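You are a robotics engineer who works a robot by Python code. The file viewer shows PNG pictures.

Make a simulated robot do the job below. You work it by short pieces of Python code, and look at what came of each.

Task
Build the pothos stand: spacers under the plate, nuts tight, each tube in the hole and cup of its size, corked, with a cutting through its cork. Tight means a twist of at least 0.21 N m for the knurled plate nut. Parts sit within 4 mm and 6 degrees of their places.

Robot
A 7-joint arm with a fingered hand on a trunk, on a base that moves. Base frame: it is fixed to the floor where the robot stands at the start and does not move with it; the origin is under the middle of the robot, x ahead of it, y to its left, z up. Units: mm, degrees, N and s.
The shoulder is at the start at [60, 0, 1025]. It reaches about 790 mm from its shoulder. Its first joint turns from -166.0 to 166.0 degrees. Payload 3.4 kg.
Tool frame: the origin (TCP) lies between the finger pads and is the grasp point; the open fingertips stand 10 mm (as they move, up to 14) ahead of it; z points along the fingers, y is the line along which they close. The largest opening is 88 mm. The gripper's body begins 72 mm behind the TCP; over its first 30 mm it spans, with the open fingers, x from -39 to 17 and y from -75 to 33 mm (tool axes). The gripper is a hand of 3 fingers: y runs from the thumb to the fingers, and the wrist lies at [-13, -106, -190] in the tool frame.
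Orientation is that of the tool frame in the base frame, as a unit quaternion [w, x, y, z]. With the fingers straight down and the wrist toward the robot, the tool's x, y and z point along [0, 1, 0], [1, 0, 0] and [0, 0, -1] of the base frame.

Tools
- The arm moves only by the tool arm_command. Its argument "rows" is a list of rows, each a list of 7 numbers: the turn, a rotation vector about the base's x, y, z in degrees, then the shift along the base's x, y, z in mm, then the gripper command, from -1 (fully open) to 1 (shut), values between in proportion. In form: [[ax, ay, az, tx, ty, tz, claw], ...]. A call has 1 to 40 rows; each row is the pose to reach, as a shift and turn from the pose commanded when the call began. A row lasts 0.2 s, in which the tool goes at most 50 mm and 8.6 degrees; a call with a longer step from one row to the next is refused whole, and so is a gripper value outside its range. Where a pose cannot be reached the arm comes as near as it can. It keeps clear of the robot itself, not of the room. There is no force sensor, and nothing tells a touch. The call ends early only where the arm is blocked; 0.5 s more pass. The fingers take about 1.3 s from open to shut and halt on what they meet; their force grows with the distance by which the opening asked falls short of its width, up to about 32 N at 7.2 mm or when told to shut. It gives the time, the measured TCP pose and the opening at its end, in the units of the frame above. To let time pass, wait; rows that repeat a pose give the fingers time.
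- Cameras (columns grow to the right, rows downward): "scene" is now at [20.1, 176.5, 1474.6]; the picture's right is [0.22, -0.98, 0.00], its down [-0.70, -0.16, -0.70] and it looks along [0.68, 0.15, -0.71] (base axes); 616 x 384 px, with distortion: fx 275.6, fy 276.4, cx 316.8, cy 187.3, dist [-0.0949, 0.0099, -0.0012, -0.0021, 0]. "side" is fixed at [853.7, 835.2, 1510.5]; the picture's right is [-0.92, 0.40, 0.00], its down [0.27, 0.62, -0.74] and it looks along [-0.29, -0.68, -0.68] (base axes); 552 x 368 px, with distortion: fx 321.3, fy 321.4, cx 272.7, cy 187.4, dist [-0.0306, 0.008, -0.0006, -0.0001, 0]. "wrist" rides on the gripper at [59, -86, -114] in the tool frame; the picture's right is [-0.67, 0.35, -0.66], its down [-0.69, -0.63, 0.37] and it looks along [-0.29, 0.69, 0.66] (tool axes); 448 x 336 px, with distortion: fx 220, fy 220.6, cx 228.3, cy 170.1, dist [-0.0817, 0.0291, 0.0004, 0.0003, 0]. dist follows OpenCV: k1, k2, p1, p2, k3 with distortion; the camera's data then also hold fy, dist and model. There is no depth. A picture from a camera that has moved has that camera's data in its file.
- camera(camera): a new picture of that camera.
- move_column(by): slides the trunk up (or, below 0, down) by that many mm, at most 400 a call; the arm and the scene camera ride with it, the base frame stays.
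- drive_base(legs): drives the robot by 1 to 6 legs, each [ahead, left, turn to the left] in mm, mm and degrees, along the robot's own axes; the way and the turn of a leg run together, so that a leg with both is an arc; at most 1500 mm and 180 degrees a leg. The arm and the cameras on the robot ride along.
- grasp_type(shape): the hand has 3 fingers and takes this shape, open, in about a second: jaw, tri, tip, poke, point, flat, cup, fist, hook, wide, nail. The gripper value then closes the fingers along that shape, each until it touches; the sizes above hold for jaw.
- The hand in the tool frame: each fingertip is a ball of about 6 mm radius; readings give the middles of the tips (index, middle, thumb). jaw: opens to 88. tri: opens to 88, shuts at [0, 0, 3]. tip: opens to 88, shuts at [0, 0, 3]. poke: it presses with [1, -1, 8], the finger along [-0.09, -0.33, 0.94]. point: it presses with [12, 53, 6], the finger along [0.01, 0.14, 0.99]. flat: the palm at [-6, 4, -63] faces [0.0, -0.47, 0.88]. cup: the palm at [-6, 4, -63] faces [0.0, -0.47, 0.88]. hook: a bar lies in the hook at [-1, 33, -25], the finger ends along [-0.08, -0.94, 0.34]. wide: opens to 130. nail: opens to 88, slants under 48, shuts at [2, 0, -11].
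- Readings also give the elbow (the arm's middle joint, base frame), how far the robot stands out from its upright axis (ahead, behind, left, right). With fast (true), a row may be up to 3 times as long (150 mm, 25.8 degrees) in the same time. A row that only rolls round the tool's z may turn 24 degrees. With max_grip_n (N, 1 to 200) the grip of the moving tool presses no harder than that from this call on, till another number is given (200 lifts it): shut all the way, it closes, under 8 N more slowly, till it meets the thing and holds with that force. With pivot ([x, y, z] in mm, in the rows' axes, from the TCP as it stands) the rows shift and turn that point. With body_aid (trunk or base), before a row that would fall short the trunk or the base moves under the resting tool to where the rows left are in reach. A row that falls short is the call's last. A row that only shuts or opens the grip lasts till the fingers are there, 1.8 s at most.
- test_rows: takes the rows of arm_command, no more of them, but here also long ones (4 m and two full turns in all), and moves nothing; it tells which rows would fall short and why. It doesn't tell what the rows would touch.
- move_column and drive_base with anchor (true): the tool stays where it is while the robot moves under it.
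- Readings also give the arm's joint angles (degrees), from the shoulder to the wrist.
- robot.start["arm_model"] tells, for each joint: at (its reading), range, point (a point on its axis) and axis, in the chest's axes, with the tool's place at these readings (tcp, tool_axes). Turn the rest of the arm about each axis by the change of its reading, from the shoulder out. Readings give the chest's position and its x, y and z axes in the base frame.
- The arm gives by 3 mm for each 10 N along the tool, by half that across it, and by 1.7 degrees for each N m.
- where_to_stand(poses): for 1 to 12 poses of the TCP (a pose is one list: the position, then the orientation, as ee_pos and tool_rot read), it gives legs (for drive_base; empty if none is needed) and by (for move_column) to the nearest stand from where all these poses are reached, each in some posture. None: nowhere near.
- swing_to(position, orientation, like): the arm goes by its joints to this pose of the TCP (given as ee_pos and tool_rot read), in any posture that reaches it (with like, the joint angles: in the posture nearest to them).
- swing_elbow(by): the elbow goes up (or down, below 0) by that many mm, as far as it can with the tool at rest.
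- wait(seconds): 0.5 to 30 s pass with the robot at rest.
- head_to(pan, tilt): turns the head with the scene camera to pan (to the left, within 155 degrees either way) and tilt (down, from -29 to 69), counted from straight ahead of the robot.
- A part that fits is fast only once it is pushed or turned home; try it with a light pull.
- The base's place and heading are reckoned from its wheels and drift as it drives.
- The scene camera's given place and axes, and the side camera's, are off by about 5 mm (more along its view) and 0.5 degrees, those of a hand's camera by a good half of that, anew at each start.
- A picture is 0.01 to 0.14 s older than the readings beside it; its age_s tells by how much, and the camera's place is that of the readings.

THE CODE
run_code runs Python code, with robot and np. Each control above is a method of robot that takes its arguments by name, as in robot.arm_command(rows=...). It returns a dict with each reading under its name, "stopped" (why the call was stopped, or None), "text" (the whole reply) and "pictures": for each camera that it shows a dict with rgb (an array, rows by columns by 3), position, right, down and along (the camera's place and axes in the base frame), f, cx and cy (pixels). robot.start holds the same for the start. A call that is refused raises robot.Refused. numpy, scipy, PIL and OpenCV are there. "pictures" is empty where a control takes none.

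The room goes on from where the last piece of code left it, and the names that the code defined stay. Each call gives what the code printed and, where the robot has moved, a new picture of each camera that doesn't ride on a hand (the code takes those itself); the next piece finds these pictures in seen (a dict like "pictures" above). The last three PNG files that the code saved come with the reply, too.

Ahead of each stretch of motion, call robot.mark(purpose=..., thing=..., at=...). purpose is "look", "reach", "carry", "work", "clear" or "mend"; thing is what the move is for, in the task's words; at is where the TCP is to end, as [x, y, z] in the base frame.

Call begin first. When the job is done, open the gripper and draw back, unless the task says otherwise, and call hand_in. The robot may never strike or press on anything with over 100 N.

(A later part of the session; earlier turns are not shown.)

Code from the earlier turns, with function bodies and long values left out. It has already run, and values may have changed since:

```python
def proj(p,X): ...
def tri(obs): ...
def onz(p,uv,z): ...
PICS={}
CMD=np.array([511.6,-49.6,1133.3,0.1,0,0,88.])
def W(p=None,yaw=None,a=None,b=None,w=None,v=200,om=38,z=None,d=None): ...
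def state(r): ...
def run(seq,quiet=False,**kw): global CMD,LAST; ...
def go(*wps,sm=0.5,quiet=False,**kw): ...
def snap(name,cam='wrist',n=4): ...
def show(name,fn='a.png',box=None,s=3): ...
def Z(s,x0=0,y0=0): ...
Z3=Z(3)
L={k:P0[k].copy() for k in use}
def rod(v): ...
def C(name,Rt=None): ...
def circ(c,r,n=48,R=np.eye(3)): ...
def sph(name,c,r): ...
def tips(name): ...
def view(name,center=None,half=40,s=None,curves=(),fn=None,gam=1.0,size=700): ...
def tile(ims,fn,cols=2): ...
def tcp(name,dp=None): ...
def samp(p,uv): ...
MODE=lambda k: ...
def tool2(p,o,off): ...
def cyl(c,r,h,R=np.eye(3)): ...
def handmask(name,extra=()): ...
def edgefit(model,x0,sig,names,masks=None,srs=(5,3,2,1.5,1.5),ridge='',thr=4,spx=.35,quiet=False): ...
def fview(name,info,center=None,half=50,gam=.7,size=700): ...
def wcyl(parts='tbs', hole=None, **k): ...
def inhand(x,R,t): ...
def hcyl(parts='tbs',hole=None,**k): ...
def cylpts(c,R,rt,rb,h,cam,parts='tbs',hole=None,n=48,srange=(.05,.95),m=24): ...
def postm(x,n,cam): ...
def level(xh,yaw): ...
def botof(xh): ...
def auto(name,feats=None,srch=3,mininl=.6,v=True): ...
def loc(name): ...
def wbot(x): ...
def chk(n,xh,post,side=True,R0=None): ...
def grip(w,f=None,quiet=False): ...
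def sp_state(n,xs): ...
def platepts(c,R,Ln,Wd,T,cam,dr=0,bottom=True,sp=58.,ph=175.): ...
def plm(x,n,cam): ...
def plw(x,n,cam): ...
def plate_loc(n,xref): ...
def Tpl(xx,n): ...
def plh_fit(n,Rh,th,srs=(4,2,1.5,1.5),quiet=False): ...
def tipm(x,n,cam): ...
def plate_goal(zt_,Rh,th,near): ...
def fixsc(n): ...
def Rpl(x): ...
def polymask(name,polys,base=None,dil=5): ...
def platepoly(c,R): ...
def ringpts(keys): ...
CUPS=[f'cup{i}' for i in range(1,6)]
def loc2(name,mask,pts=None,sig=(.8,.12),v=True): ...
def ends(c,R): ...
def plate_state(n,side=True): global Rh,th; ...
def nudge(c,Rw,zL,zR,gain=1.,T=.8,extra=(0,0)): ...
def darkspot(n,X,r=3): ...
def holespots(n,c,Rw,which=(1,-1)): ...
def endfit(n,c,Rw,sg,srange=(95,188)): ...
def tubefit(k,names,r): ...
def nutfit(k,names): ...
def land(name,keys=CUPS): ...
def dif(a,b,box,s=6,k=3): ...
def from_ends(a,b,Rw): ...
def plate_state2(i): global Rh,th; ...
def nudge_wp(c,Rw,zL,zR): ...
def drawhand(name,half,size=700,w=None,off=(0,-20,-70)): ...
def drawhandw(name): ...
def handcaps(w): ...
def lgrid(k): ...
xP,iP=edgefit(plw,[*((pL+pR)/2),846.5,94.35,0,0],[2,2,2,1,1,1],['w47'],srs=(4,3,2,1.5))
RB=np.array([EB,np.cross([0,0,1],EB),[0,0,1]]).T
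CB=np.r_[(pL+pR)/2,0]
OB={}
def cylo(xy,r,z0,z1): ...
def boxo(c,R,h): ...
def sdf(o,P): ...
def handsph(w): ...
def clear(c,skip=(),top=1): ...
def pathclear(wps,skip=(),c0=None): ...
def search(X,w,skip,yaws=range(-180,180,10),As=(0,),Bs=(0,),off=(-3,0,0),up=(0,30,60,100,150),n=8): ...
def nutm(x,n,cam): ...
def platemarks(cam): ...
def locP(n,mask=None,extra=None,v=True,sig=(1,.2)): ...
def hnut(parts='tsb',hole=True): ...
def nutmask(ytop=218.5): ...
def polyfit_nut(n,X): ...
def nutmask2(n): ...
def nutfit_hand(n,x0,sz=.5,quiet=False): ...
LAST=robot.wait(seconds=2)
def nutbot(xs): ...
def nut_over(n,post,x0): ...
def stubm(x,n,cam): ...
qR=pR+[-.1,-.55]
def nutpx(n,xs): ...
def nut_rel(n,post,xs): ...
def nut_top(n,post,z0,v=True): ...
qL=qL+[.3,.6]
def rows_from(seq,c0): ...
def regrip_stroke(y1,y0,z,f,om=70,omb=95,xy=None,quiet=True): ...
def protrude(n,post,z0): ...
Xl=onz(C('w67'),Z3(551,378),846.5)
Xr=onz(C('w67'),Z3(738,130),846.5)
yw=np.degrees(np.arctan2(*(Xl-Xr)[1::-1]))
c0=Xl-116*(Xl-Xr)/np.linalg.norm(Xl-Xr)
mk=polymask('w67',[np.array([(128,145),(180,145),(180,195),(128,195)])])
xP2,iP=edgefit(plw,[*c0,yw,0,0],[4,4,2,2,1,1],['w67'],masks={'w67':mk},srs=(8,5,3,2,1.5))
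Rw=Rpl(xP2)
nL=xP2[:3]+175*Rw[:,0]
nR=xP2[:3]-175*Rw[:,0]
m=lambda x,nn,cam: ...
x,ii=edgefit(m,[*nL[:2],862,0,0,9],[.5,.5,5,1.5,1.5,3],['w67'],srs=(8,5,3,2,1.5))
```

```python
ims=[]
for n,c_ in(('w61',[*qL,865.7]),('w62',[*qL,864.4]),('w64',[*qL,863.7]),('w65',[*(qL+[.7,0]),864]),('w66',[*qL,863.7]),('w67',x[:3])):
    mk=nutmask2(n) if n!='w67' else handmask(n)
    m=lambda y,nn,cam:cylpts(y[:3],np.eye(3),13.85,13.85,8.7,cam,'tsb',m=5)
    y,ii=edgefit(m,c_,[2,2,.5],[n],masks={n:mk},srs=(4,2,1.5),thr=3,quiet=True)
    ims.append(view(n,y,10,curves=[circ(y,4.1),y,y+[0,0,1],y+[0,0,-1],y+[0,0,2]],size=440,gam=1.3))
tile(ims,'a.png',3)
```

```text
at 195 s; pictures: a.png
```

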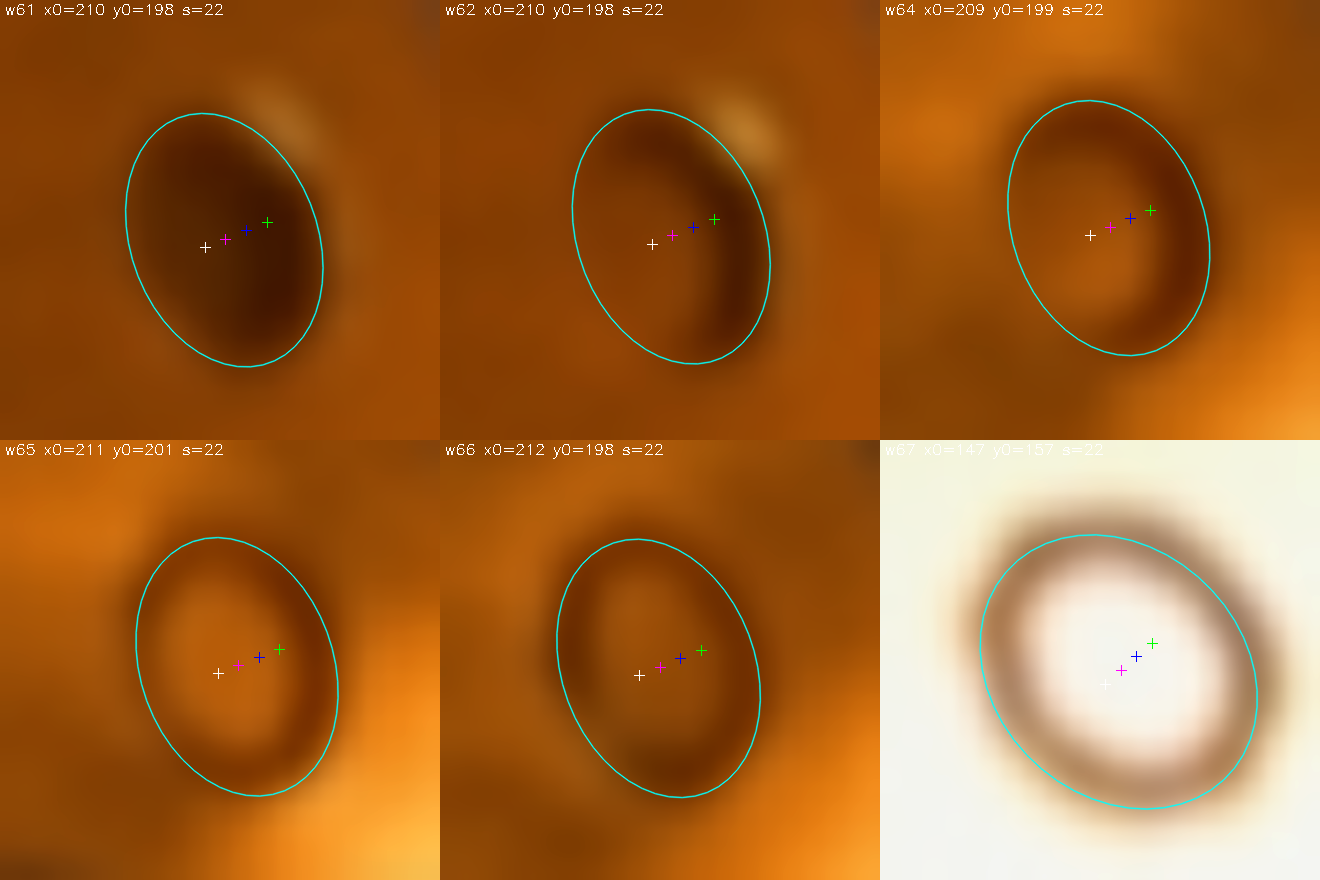

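```python
h5n=xP2[:3]+116*Rw[:,0];h5o=xP[:3]+116*Rpl(xP)[:,0];print(h5n,h5o)
robot.mark(purpose='mend',thing='pothos stand',at=[float(h5n[0]),float(h5n[1]),850.])
go(W(z=895,v=90),W([h5n[0]-3,h5n[1]-1,895],yaw=-12,v=150,om=40),sm=.5)
LAST=robot.grasp_type(shape='poke');CMD[6]=88;print(LAST['text'])
snap('w68');snap('sd68','side');show('w68','a.png');tile([view('sd68',CMD[:3]+[0,0,20],40,gam=.8)],'b.png',1)
```

```text
[794.04 292.63 846.89] [752.56 290.82 846.55]
pos [792.6 292.4 894.2] err [ 1.56  0.77 -0.8 ] ori [-12.18  -0.11  -0.23] w 0.0 q [-55.2, 50.2, -46.5, 95.9, 36.0, 16.8, 10.3] stop None
clock: 201.3
ee_pos: [792.7, 292.7, 894.3]
tool_rot: [0.001, 0.779, 0.627, -0.001]
grip_width: 0.0
shape: poke
fingertips: [[0.7, 3.1, 4.2], [-8.1, -3.1, -34.8], [8.8, 0.7, -33.6]]
joint angles: [-55.2, 50.2, -46.5, 95.9, 36.0, 16.8, 10.3]
elbow: [417.0, 319.4, 1249.8]
trunk travel left (down, up): [-573.0, 17.0]
robot x, y, heading: [217.0, 154.9, 0.0]
stands out: [612.0, 268.0, 281.0, 281.0]
chest position: [216.6, 158.3, 1100.0]
chest axes: [[1.0, -0.0039, 0.0001], [0.0039, 1.0, -0.001], [-0.0001, 0.001, 1.0]]
head pan, tilt: [-18.0, 58.0]
at 201 s; pictures: scene, side, a.png, b.png
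```

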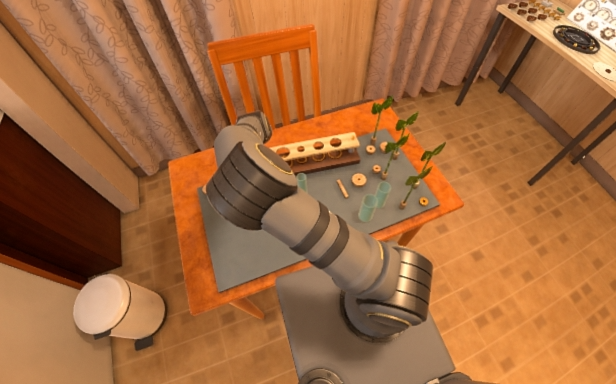

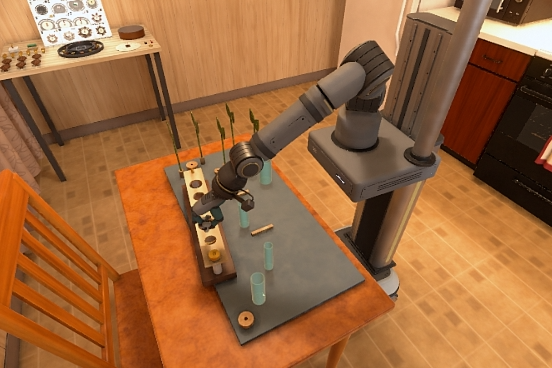

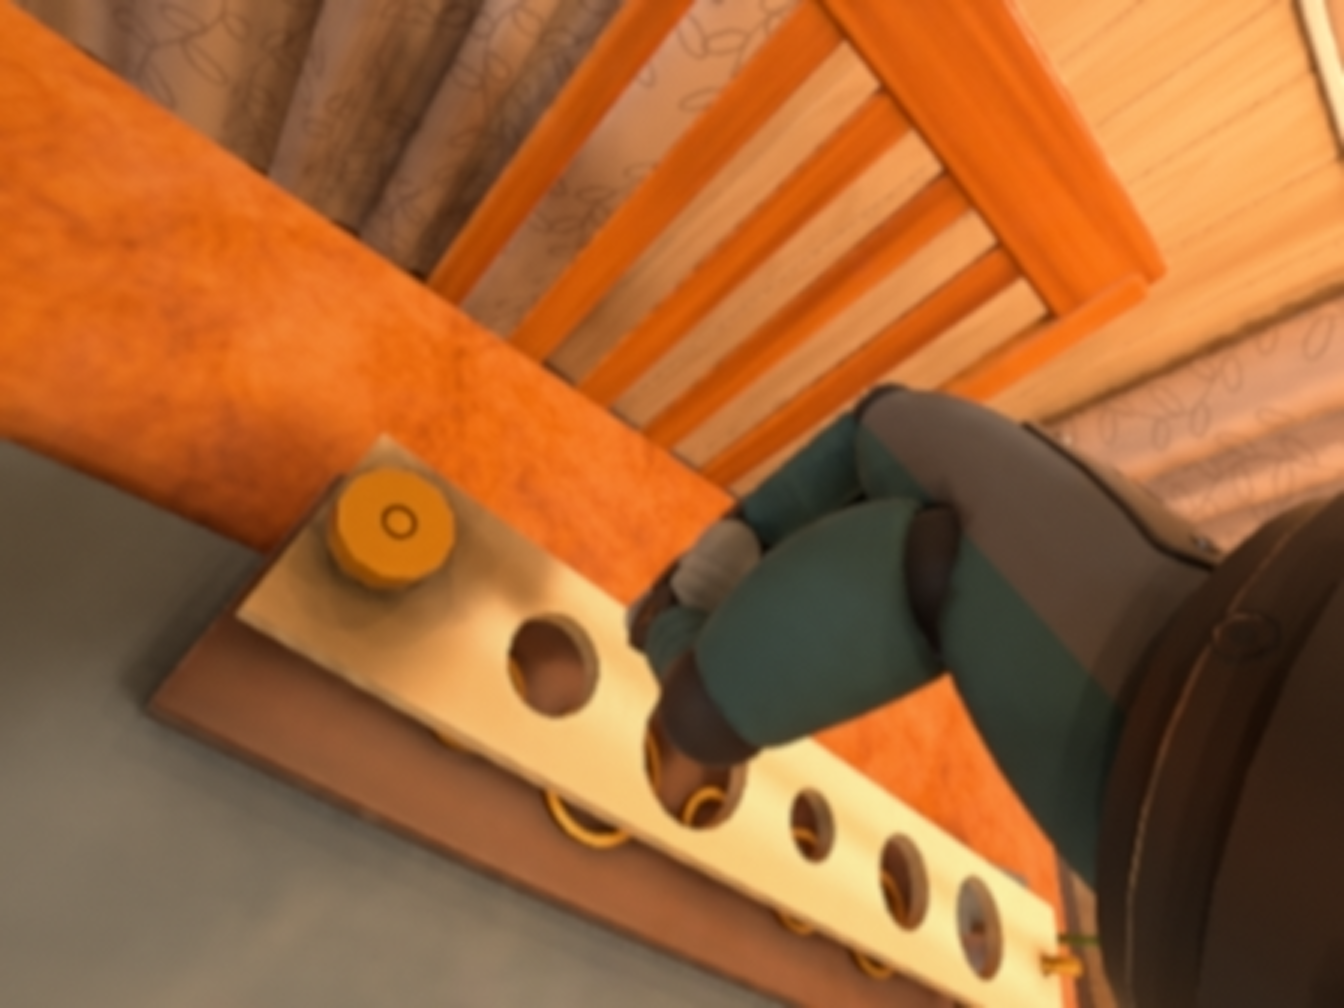

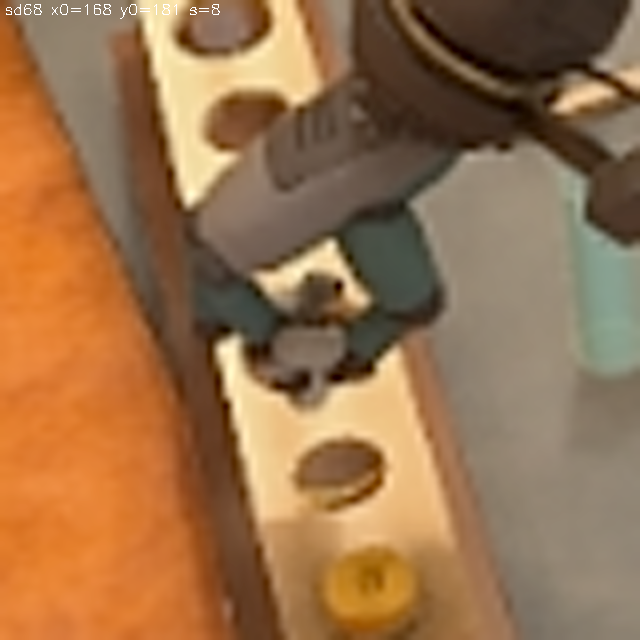

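```python
TIP=np.array([.7,2.6,4.2]);E0=np.array([.7,1.2,-.7])
def tipto(X,o): return tool2(X,o,TIP)-E0
o=CMD[3:6].copy()
a=tipto([h5n[0]-3,h5n[1],842.5],o);b=tipto([h5o[0]-9.8,h5o[1]-.7,842.5],o)
robot.mark(purpose='mend',thing='pothos stand',at=b.tolist())
go(W([a[0],a[1],865],v=90),W(a,v=40),W(d=[-2,0,0],v=15),W(b,v=22),sm=.4)
snap('w69');snap('sd69','side')
def platefit(n,x0,mask=None,srs=(8,5,3,2,1.5)):
    x,ii=edgefit(plw,x0[:6],[3,3,1,1.5,.5,.5],[n],masks={n:mask or handmask(n)},srs=srs,quiet=True);R=Rpl(x);print(n,'plate',x,'L',(x[:3]+175*R[:,0])[:2],'R',(x[:3]-175*R[:,0])[:2],np.median(np.abs(ii[n]['e'])).round(2));return x,ii
def pokemask(n): return polymask(n,[np.array([(205,195),(250,165),(260,260),(210,260)])])
x,ii=platefit('w69',xP,pokemask('w69'));show('w69','a.png');tile([dif('sd47','sd69',(160,140,285,300))],'b.png',1)
```

```text
pos [740.9 289.8 848.1] err [1.53 1.03 0.7 ] ori [-12.34  -0.25  -0.05] w 0.0 q [-56.2, 47.5, -39.7, 108.9, 37.6, 3.8, 9.2] stop None
w69 plate [766.71 177.04 850.19  95.97   0.35   0.83] L [748.53 351.07] R [784.9    3.01] 0.45
at 206 s; pictures: scene, side, a.png, b.png
```

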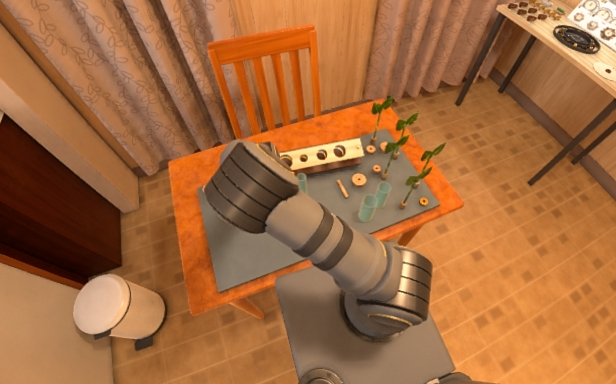

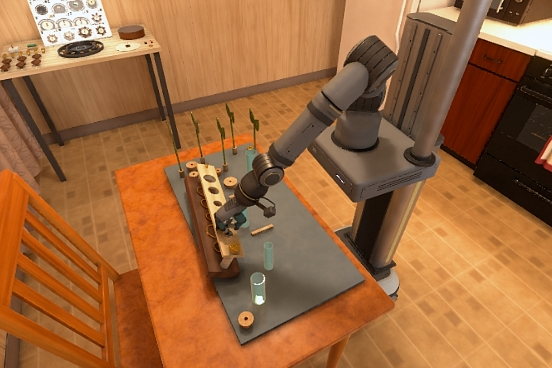

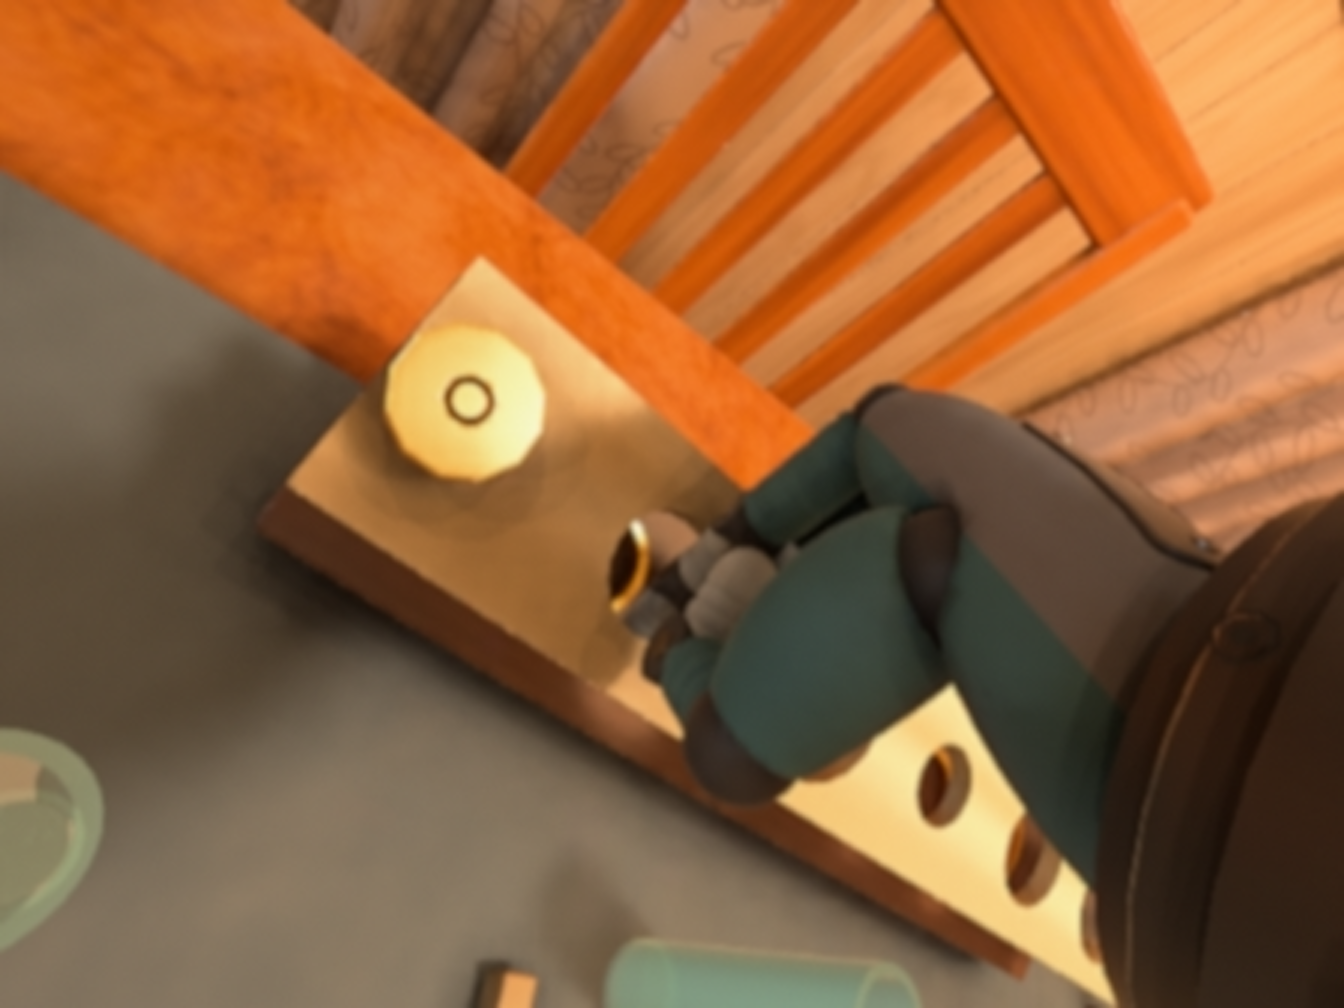

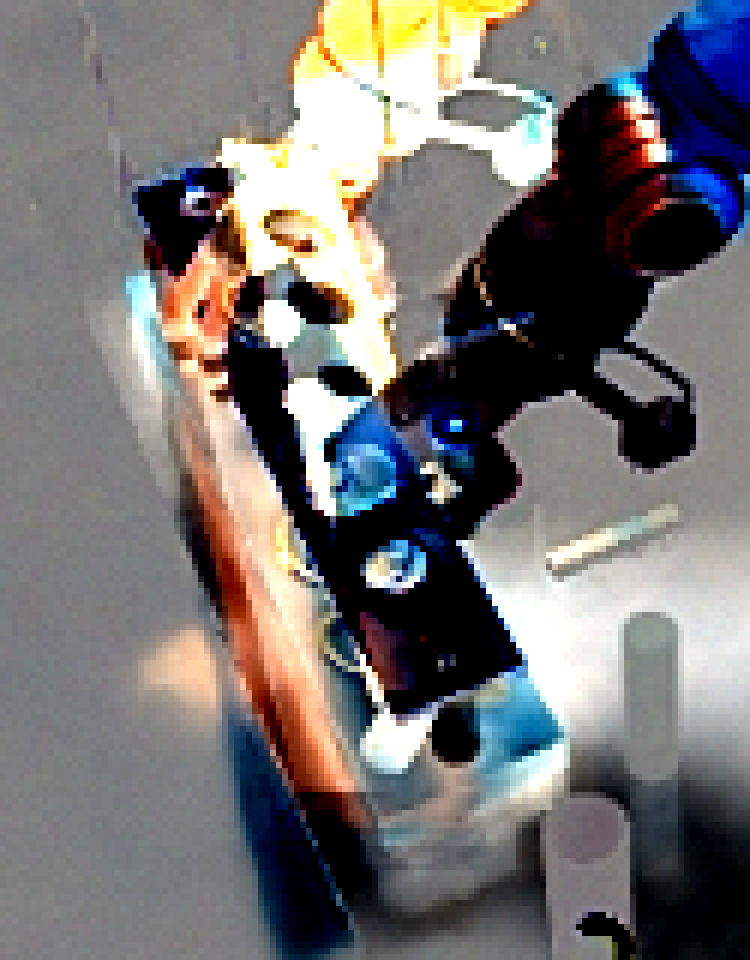

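```python
go(W(a+[-8,0,0],v=18),W(a,v=10),sm=.4)
snap('w70');snap('sd70','side')
x,ii=platefit('w70',xP2,pokemask('w70'));show('w70','a.png');tile([dif('sd68','sd70',(160,140,285,300))],'b.png',1)
```

```text
pos [787.8 292.2 847. ] err [ 0.15  0.92 -0.4 ] ori [-12.34  -0.02  -0.16] w 0.0 q [-51.3, 54.5, -40.1, 96.0, 37.3, 10.2, 10.2] stop None
w70 plate [785.24 176.62 847.19  86.1    0.2    0.07] L [797.14 351.21] R [773.34   2.02] 0.15
at 210 s; pictures: scene, side, a.png, b.png
```

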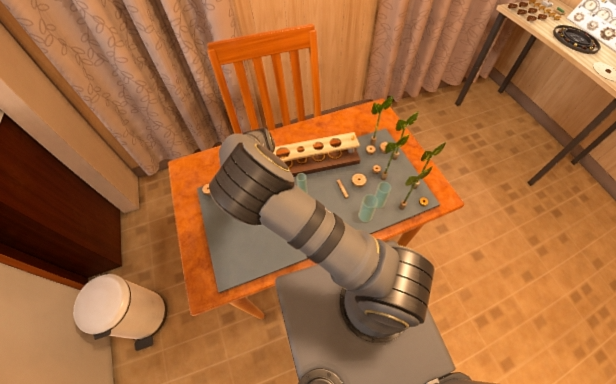

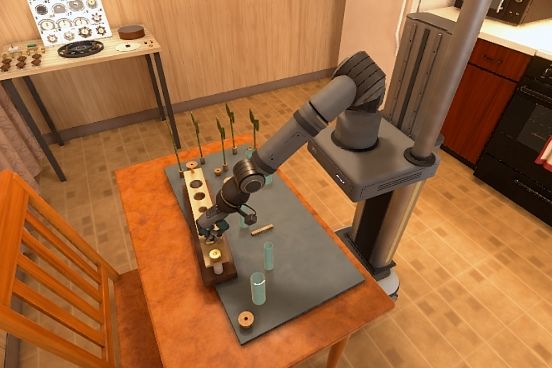

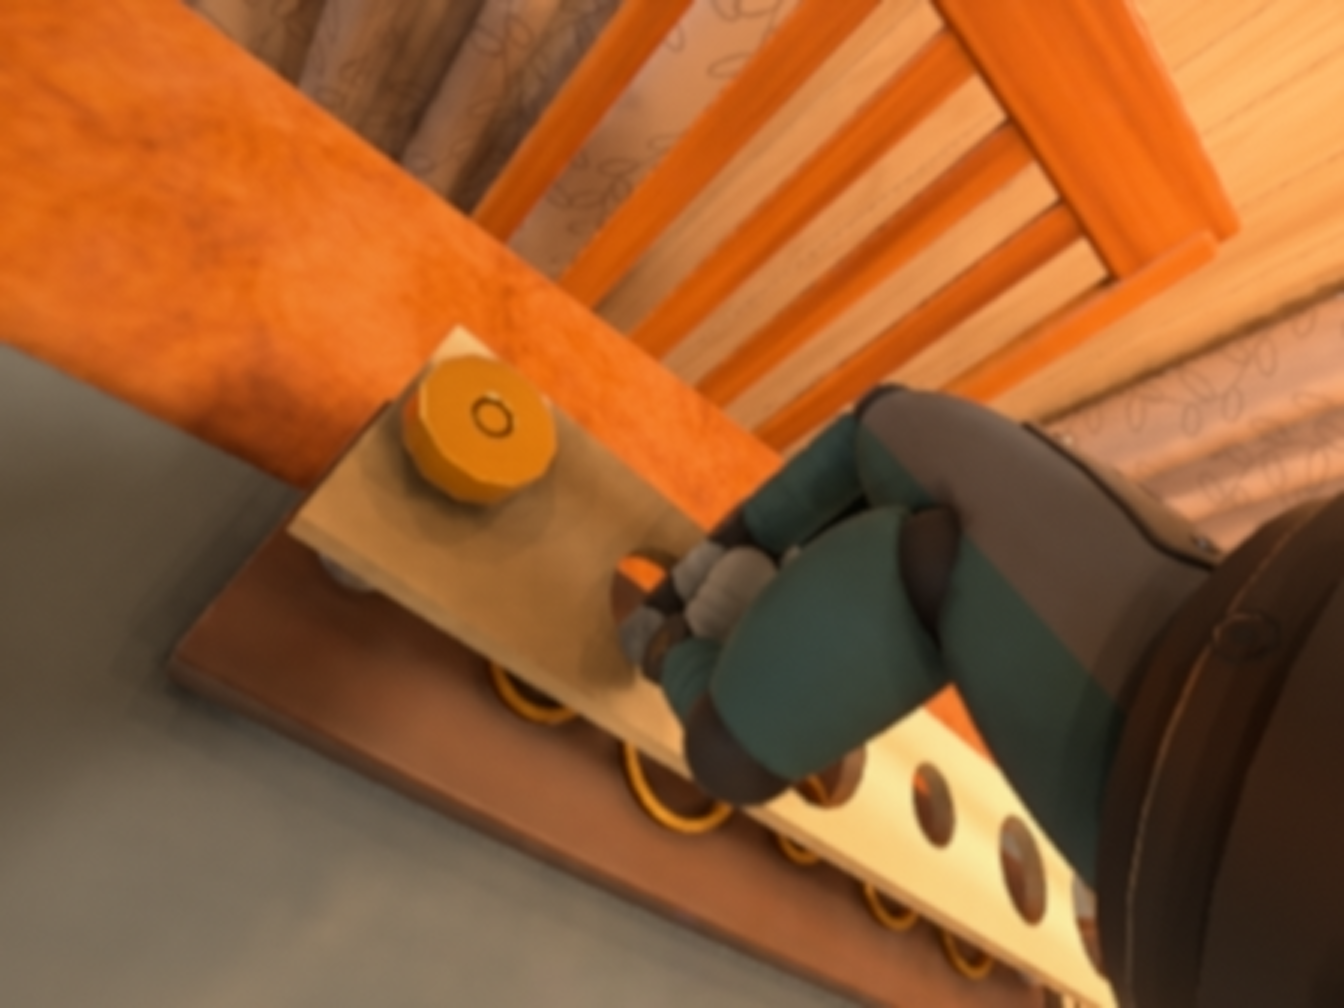

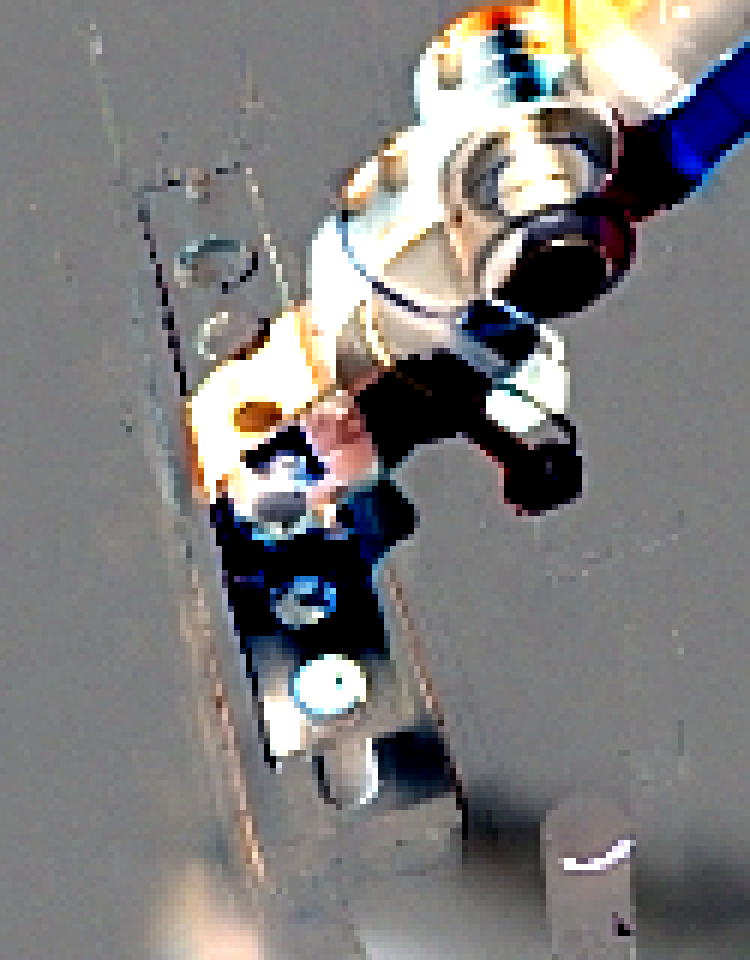

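```python
xa,_=platefit('w68',xP2,pokemask('w68'));xb,_=platefit('w70',xP2,pokemask('w70'));print(LAST['fingertips'])
xP0=xP.copy();CUP0={k:L[k].copy() for k in CUPS}
def set_stand(xn_):
    global xP,qL,qR,CB,RB
    xP=np.r_[xn_[:2],846.7,xn_[3],0,0];R=Rpl(xP);qL=(xP[:3]+174.95*R[:,0])[:2];qR=(xP[:3]-174.95*R[:,0])[:2];CB=np.r_[xP[:2],0];RB=R
    for i,k in enumerate(CUPS):L[k]=CB+R[:,0]*(116-58*i)+[0,0,CUP0[k][2]]
    OB['base']=boxo(CB+[0,0,774],RB,[195,44.5,14]);OB['plate']=boxo(CB+[0,0,842.7],RB,[190.3,29.3,4])
    OB['postL']=cylo(qL,4,788,862);OB['postR']=cylo(qR,4,788,862);OB['spL']=cylo(qL,11.5,788,838);OB['spR']=cylo(qR,11.5,788,838)
set_stand(xb*.6+xa*.4);OB.pop('nutA');print(xP)
e=locP('w70',pokemask('w70'))
def nutfree(n,q,z0,mask=None):
    m=lambda y,nn,cam:cylpts(np.r_[q+y[:2],y[2]],np.eye(3),13.85,13.85,8.7,cam,'tsb',m=5)
    y,ii=edgefit(m,[0,0,z0],[.8,.8,.7],[n],masks={n:mask or handmask(n)},srs=(4,2,1.5),thr=3);return y,ii
y,ii=nutfree('w70',qL,862,pokemask('w70'));cL=qL+y[:2]
TIP=np.array(LAST['fingertips'][0]);E0=e.copy()
ph0=80.;st=np.r_[cL+10.3*np.array([np.cos(np.radians(ph0)),np.sin(np.radians(ph0))]),862+7.8]
a=tipto(st,o);print(a)
robot.mark(purpose='reach',thing='knurled plate nut',at=a.tolist())
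go(W(z=884,v=90),W([a[0],a[1],884],v=120),W(a+[0,0,2.5],v=40),sm=.4)
snap('w71');e1=locP('w71',polymask('w71',[np.array([(185,185),(250,165),(260,260),(190,250)])]))
tile([view('w71',(216,212),40,gam=.8,curves=cyl(np.r_[cL,862],13.85,8.7)+[sph('w71',tips('w71')[0],6)])],'a.png',1)
```

```text
w68 plate [786.91 176.17 846.71  85.94  -0.24   0.08] L [799.32 350.73] R [774.51   1.62] 0.14
w70 plate [785.24 176.62 847.19  86.1    0.2    0.07] L [797.14 351.21] R [773.34   2.02] 0.15
[[2.7, -7.9, -0.7], [-8.0, -3.3, -40.8], [5.0, -3.0, -35.8]]
[785.91 176.44 846.7   86.03   0.     0.  ]
fit [ 0.76 -0.17 -0.32  0.08 -0.09 -0.06] sd [0.12 0.09 0.19 0.07 0.15 0.05] {'w70': (185, 0.14)}
w70 true-cmd [ 0.83  0.18 -0.78] [-0.34 -0.15 -0.03]
fit [  0.98  -0.73 861.59] sd [0.18 0.05 0.25] {'w70': (78, 0.23)}
[807.11 355.92 869.88]
pos [808.3 357.2 871.9] err [ 1.19  1.28 -0.48] ori [-12.34  -0.18  -0.14] w 0.0 q [-59.8, 62.7, -50.5, 82.5, 37.9, 23.9, 21.1] stop None
fit [ 0.68 -1.34  0.97  0.11  0.06 -0.21] sd [0.14 0.26 0.38 0.08 0.17 0.05] {'w71': (201, 0.15)}
w71 true-cmd [ 1.98 -0.34  0.91] [-0.46 -0.08 -0.02]
at 212 s; pictures: scene, side, a.png
```

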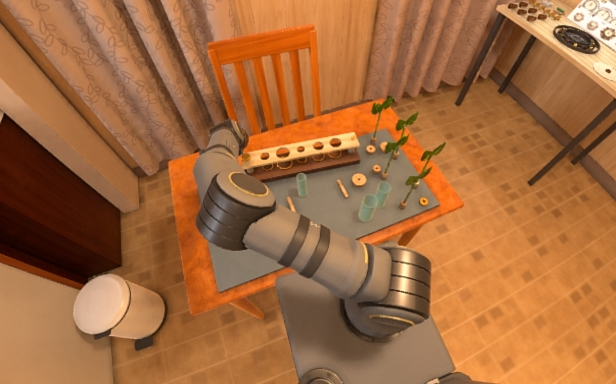

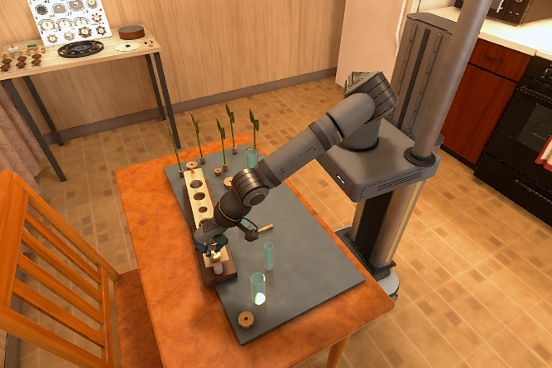

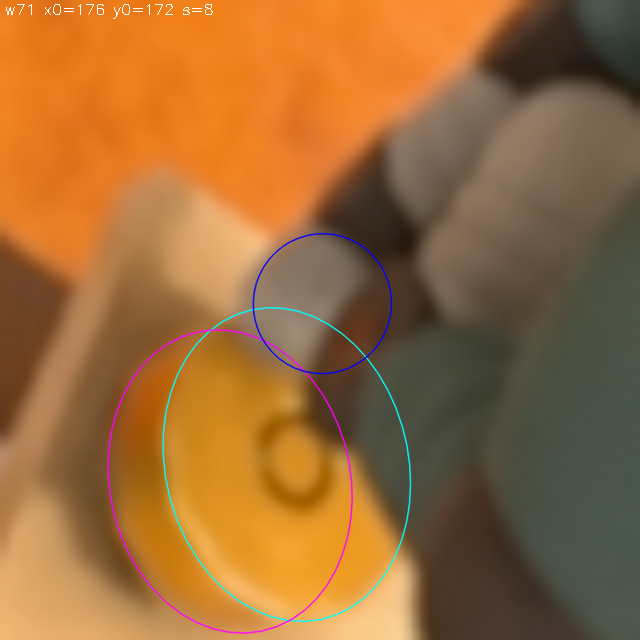

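```python
import inspect
snap('w72'); snap('sd72','side')
print(LAST['fingertips'], LAST['ee_pos'], LAST['joint angles'])
show('w72','a.png',(150,110,310,270),6)
show('w72','b.png',None,2)
u=proj(C('sd72'),np.array([[798,351,860.]])) if True else None
print(u)
```

```text
[[1.9, -1.1, 1.5], [-8.0, -3.3, -40.8], [5.0, -3.0, -35.8]] [808.3, 357.2, 871.9] [-59.8, 62.7, -50.5, 82.5, 37.9, 23.9, 21.1]
[[214.45 253.43]]
at 212 s; pictures: a.png, b.png
```

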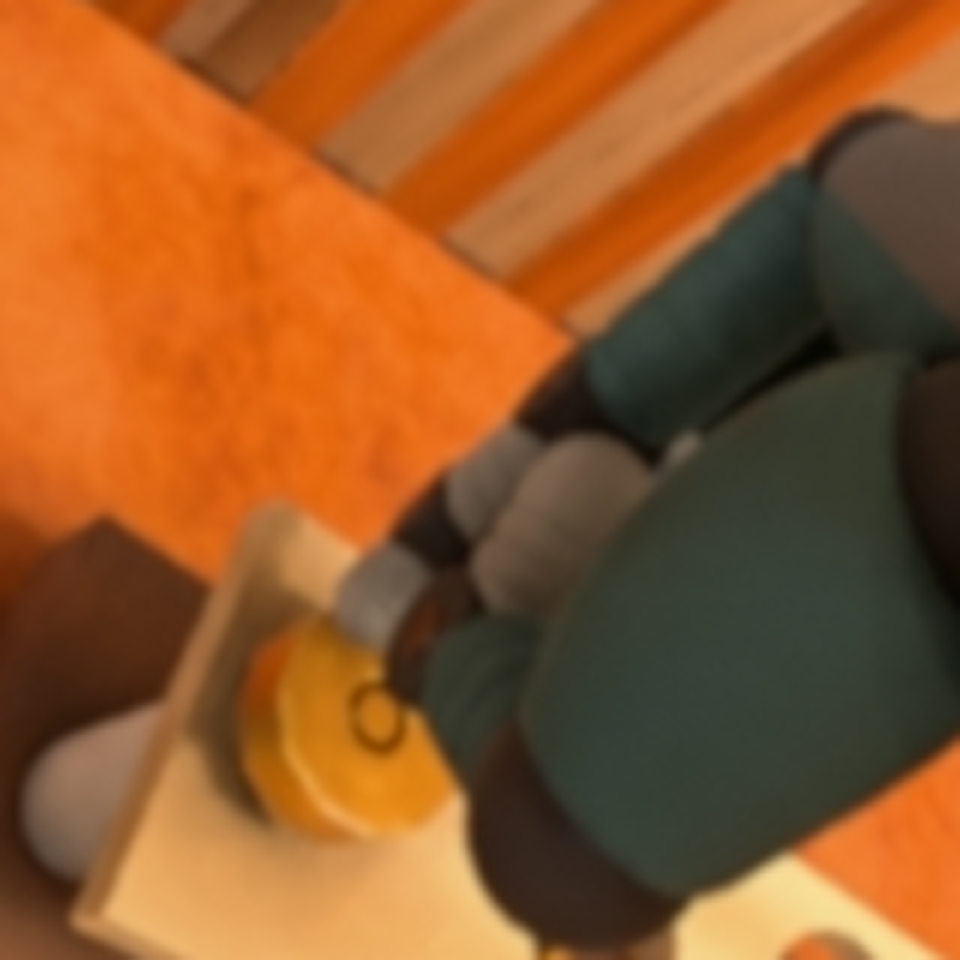

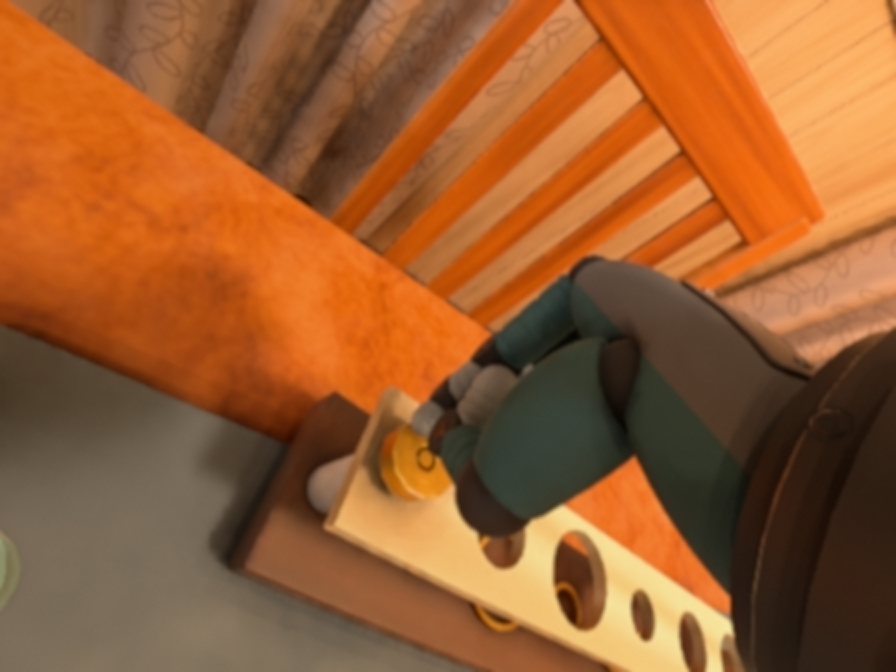

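```python
r=robot.camera(camera='wrist'); print(r['text']); print({k:v for k,v in r.items() if k not in('pictures','text')})
print(LAST['text'])
```

```text
taken
{'stopped': None, 'taken': ''}
clock: 211.9
ee_pos: [808.3, 357.2, 871.9]
tool_rot: [0.002, 0.779, 0.627, 0.0]
grip_width: 0.0
shape: poke
fingertips: [[1.9, -1.1, 1.5], [-8.0, -3.3, -40.8], [5.0, -3.0, -35.8]]
joint angles: [-59.8, 62.7, -50.5, 82.5, 37.9, 23.9, 21.1]
elbow: [422.1, 352.1, 1199.6]
joints allow a turn about the tool's z of: [60.0, -110.0]
trunk travel left (down, up): [-573.0, 17.0]
robot x, y, heading: [217.0, 154.9, 0.0]
stands out: [628.0, 268.0, 301.0, 281.0]
chest position: [216.5, 158.4, 1099.8]
chest axes: [[1.0, -0.0039, 0.0003], [0.0039, 1.0, -0.0011], [-0.0002, 0.0011, 1.0]]
head pan, tilt: [-18.0, 58.0]
at 212 s; pictures: none, as the robot has not moved
```

```python
for k in ['w68','w69','w70','w71','w72']: print(k,PICS[k].get('fingertips'),PICS[k]['cmd'],PICS[k]['ee_pos'])
print(locP('w72',pokemask('w72')))
R,t=tcp('w72'); print(t, t+R@np.array([1.9,-1.1,1.5]), t+R@TIP)
```

```text
w68 [[0.7, 3.1, 4.2], [-8.1, -3.1, -34.8], [8.8, 0.7, -33.6]] [791.04 291.63 895.   -12.     0.     0.    88.  ] [792.7, 292.7, 894.3]
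w69 [[2.4, 0.5, 2.3], [-7.7, -2.9, -38.8], [5.0, -3.0, -35.8]] [739.37 288.77 847.4  -12.     0.     0.    88.  ] [740.9, 289.8, 848.1]
w70 [[2.7, -7.9, -0.7], [-8.0, -3.3, -40.8], [5.0, -3.0, -35.8]] [787.65 291.28 847.4  -12.     0.     0.    88.  ] [787.8, 292.2, 847.0]
w71 [[1.9, -1.1, 1.5], [-8.0, -3.3, -40.8], [5.0, -3.0, -35.8]] [807.11 355.92 872.38 -12.     0.     0.    88.  ] [808.3, 357.2, 871.9]
w72 [[1.9, -1.1, 1.5], [-8.0, -3.3, -40.8], [5.0, -3.0, -35.8]] [807.11 355.92 872.38 -12.     0.     0.    88.  ] [808.3, 357.2, 871.9]
fit [ 0.67 -1.36  0.91  0.1   0.08 -0.2 ] sd [0.14 0.23 0.36 0.08 0.17 0.05] {'w72': (212, 0.15)}
w72 true-cmd [ 1.98 -0.36  0.85] [-0.45 -0.06 -0.04]
[ 1.98 -0.36  0.85]
[809.09 355.56 873.23] [808.42 357.65 871.73] [801.95 359.9  873.92]
at 212 s; pictures: none, as the robot has not moved
```

```python
n='w72';R,t=tcp(n);A=t+R@np.array([1.9,-1.1,1.5]);B=t+R@TIP
cur=[sph(n,A,6),sph(n,B,6),circ(np.r_[cL,862],13.9),circ(np.r_[cL,862.3],3.6)]
view(n,np.r_[cL,866],half=32,curves=cur,fn='a.png',size=900)
n='sd72';cur=[sph(n,A,6),sph(n,B,6),circ(np.r_[cL,862],13.9),circ(np.r_[cL,862.3],3.6)]
view(n,np.r_[cL,866],half=24,curves=cur,fn='b.png',size=900)
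view(n,np.r_[cL,866],half=24,fn='c.png',size=900);
```

```text
at 212 s; pictures: a.png, b.png, c.png
```

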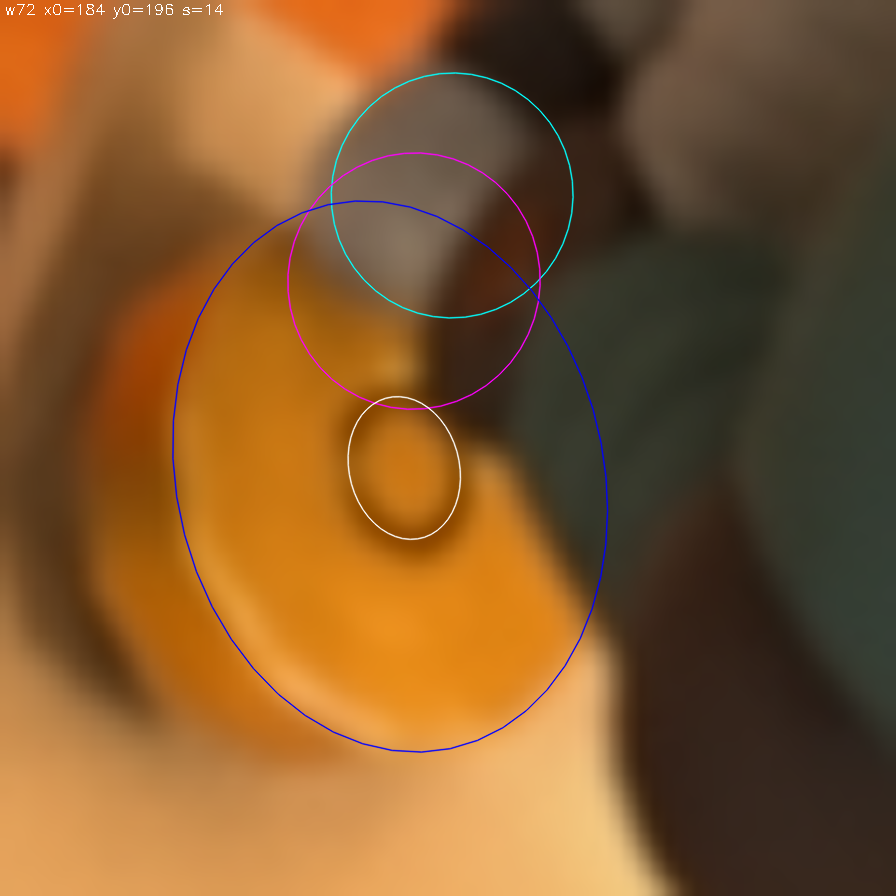

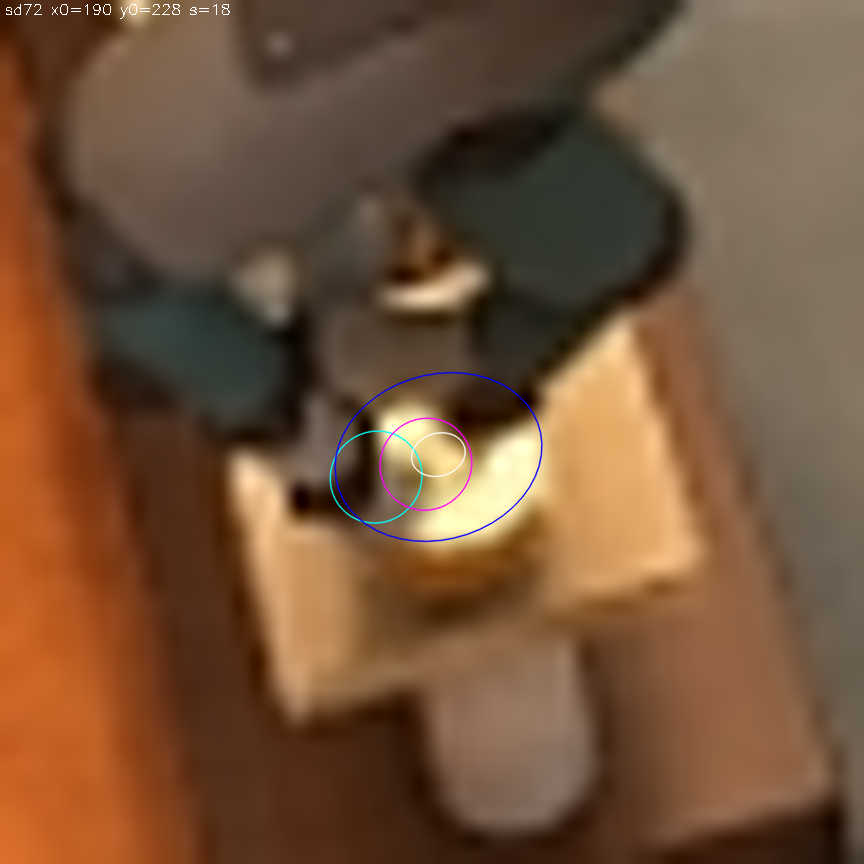

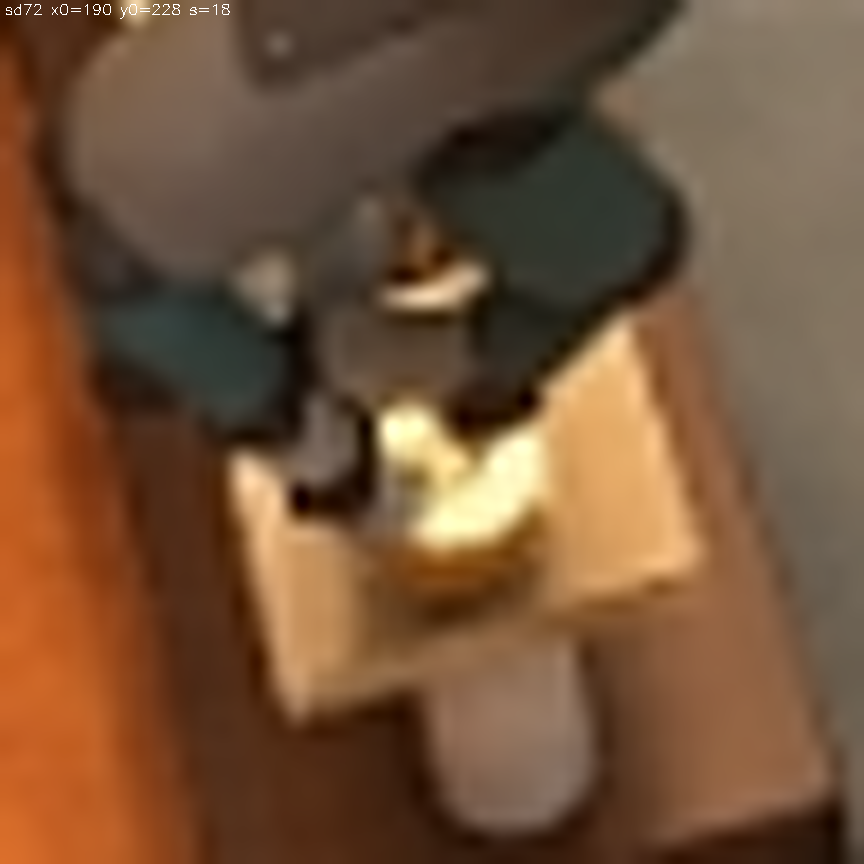

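```python
TIP=np.array([1.9,-1.1,1.5]);E0=np.array([1.8,-0.1,0.5]);o=CMD[3:6].copy()
cN=cL+np.array([0.1,-0.25])
def crankpt(ph,R,z,c): return np.r_[c+R*np.array([np.cos(np.radians(ph)),np.sin(np.radians(ph))]),z]
ph=38.;zc=862+6.5-0.5
p=tipto(crankpt(ph,10.3,zc,cN),o);print(p,CMD)
robot.mark(purpose='reach',thing='left plate nut',at=[float(v) for v in p])
r=go(W(p,v=12),sm=.2);print(r['fingertips'])
snap('w73');print(locP('w73',pokemask('w73')))
n='w73';R,t=tcp(n);A=t+R@np.array(r['fingertips'][0]);print(A,A[:2]-cN)
view(n,np.r_[cL,866],half=32,curves=[sph(n,A,6),circ(np.r_[cN,862],13.9),circ(np.r_[cN,862.3],3.6)],fn='a.png',size=900);
```

```text
[806.08 354.34 869.  ] [807.11 355.92 872.38 -12.     0.     0.    88.  ]
pos [808.2 357.4 872. ] err [2.12 3.06 3.  ] ori [-12.18  -0.39   0.12] w 0.0 q [-59.8, 62.6, -50.3, 82.8, 38.0, 23.3, 20.9] stop None
[[2.0, -0.2, 1.5], [-8.0, -3.3, -40.8], [5.0, -3.0, -35.8]]
fit [ 0.74 -1.22  0.95  0.11  0.05 -0.17] sd [0.14 0.23 0.36 0.08 0.17 0.05] {'w73': (206, 0.16)}
w73 true-cmd [2.78 1.53 4.48] [-0.36 -0.32  0.16]
[2.78 1.53 4.48]
[809.1  357.87 871.98] [10.02  7.88]
at 213 s; pictures: scene, side, a.png
```

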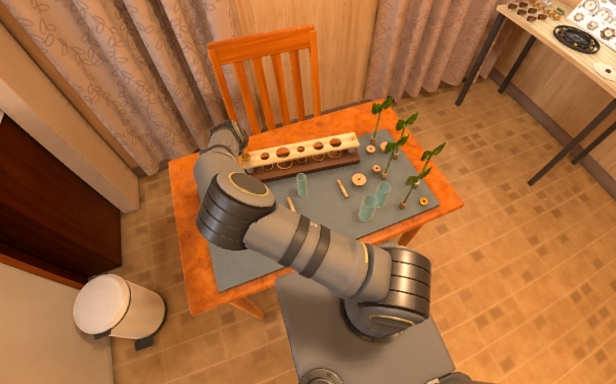

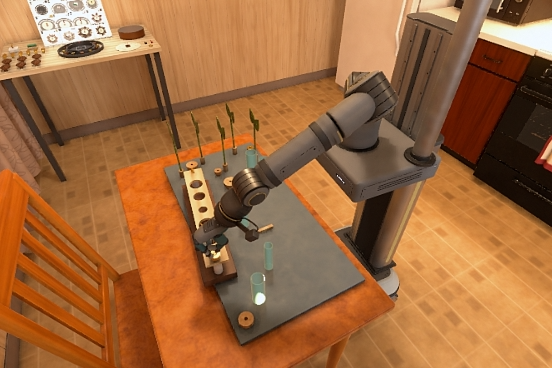

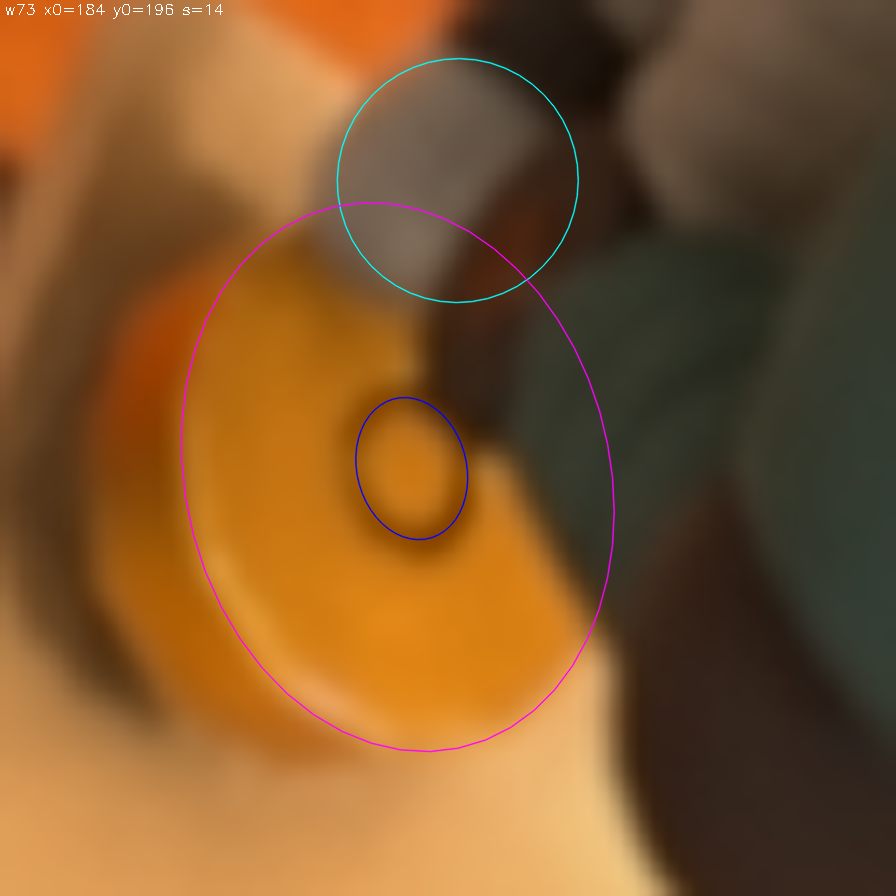

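```python
TIP=np.array([1.6,-2.0,0]);E0=np.array([1.6,0.0,0])
def crank(c,ph0,ph1,z0,z1,R=10.5,step=24,ease=True):
    n=int(np.ceil(abs(ph1-ph0)/step));out=[]
    s=np.arange(1,n+1)/n
    for u in s:
        q=CMD.copy();q[:3]=tipto(crankpt(ph0+(ph1-ph0)*u,R,0,c),CMD[3:6]);q[2]=z0+(z1-z0)*u;out.append(q)
    return out
seq=[]
q=CMD.copy();q[2]=873.2;seq.append(q.copy())
q[:2]=tipto(crankpt(38,10.5,0,cN),o)[:2];q[2]=873.0;seq.append(q.copy());q[2]=871.6;seq.append(q.copy())
seq+=crank(cN,38,38-195,871.2,870.5,step=18)
robot.mark(purpose='work',thing='left plate nut',at=[float(v) for v in seq[-1][:3]])
r=run(seq);print(r['fingertips']);ph=38-195
snap('w74');print(locP('w74',pokemask('w74')))
n='w74';R,t=tcp(n);A=t+R@np.array(r['fingertips'][0]);print(A,A[:2]-cN)
view(n,np.r_[cL,866],half=32,curves=[sph(n,A,6),circ(np.r_[cN,861.4],13.9),circ(np.r_[cN,862.3],3.6)],fn='a.png',size=900);
view(n,np.r_[cL,866],half=32,fn='b.png',size=900);
```

```text
pos [794.  342.2 873. ] err [ 4.56 -1.71  2.5 ] ori [-12.34  -0.32   0.03] w 0.0 q [-60.9, 58.6, -49.3, 89.7, 37.6, 19.6, 18.5] stop None
[[-0.6, 8.7, 4.9], [-8.0, -3.3, -40.8], [5.0, -3.0, -35.8]]
fit [-0.01 -1.94  0.73  0.05  0.02 -0.17] sd [0.16 0.19 0.34 0.08 0.16 0.05] {'w74': (215, 0.19)}
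w74 true-cmd [ 4.29 -4.11  3.52] [-0.44 -0.36  0.01]
[ 4.29 -4.11  3.52]
[802.12 337.32 869.17] [  3.04 -12.66]
at 216 s; pictures: scene, side, a.png, b.png
```

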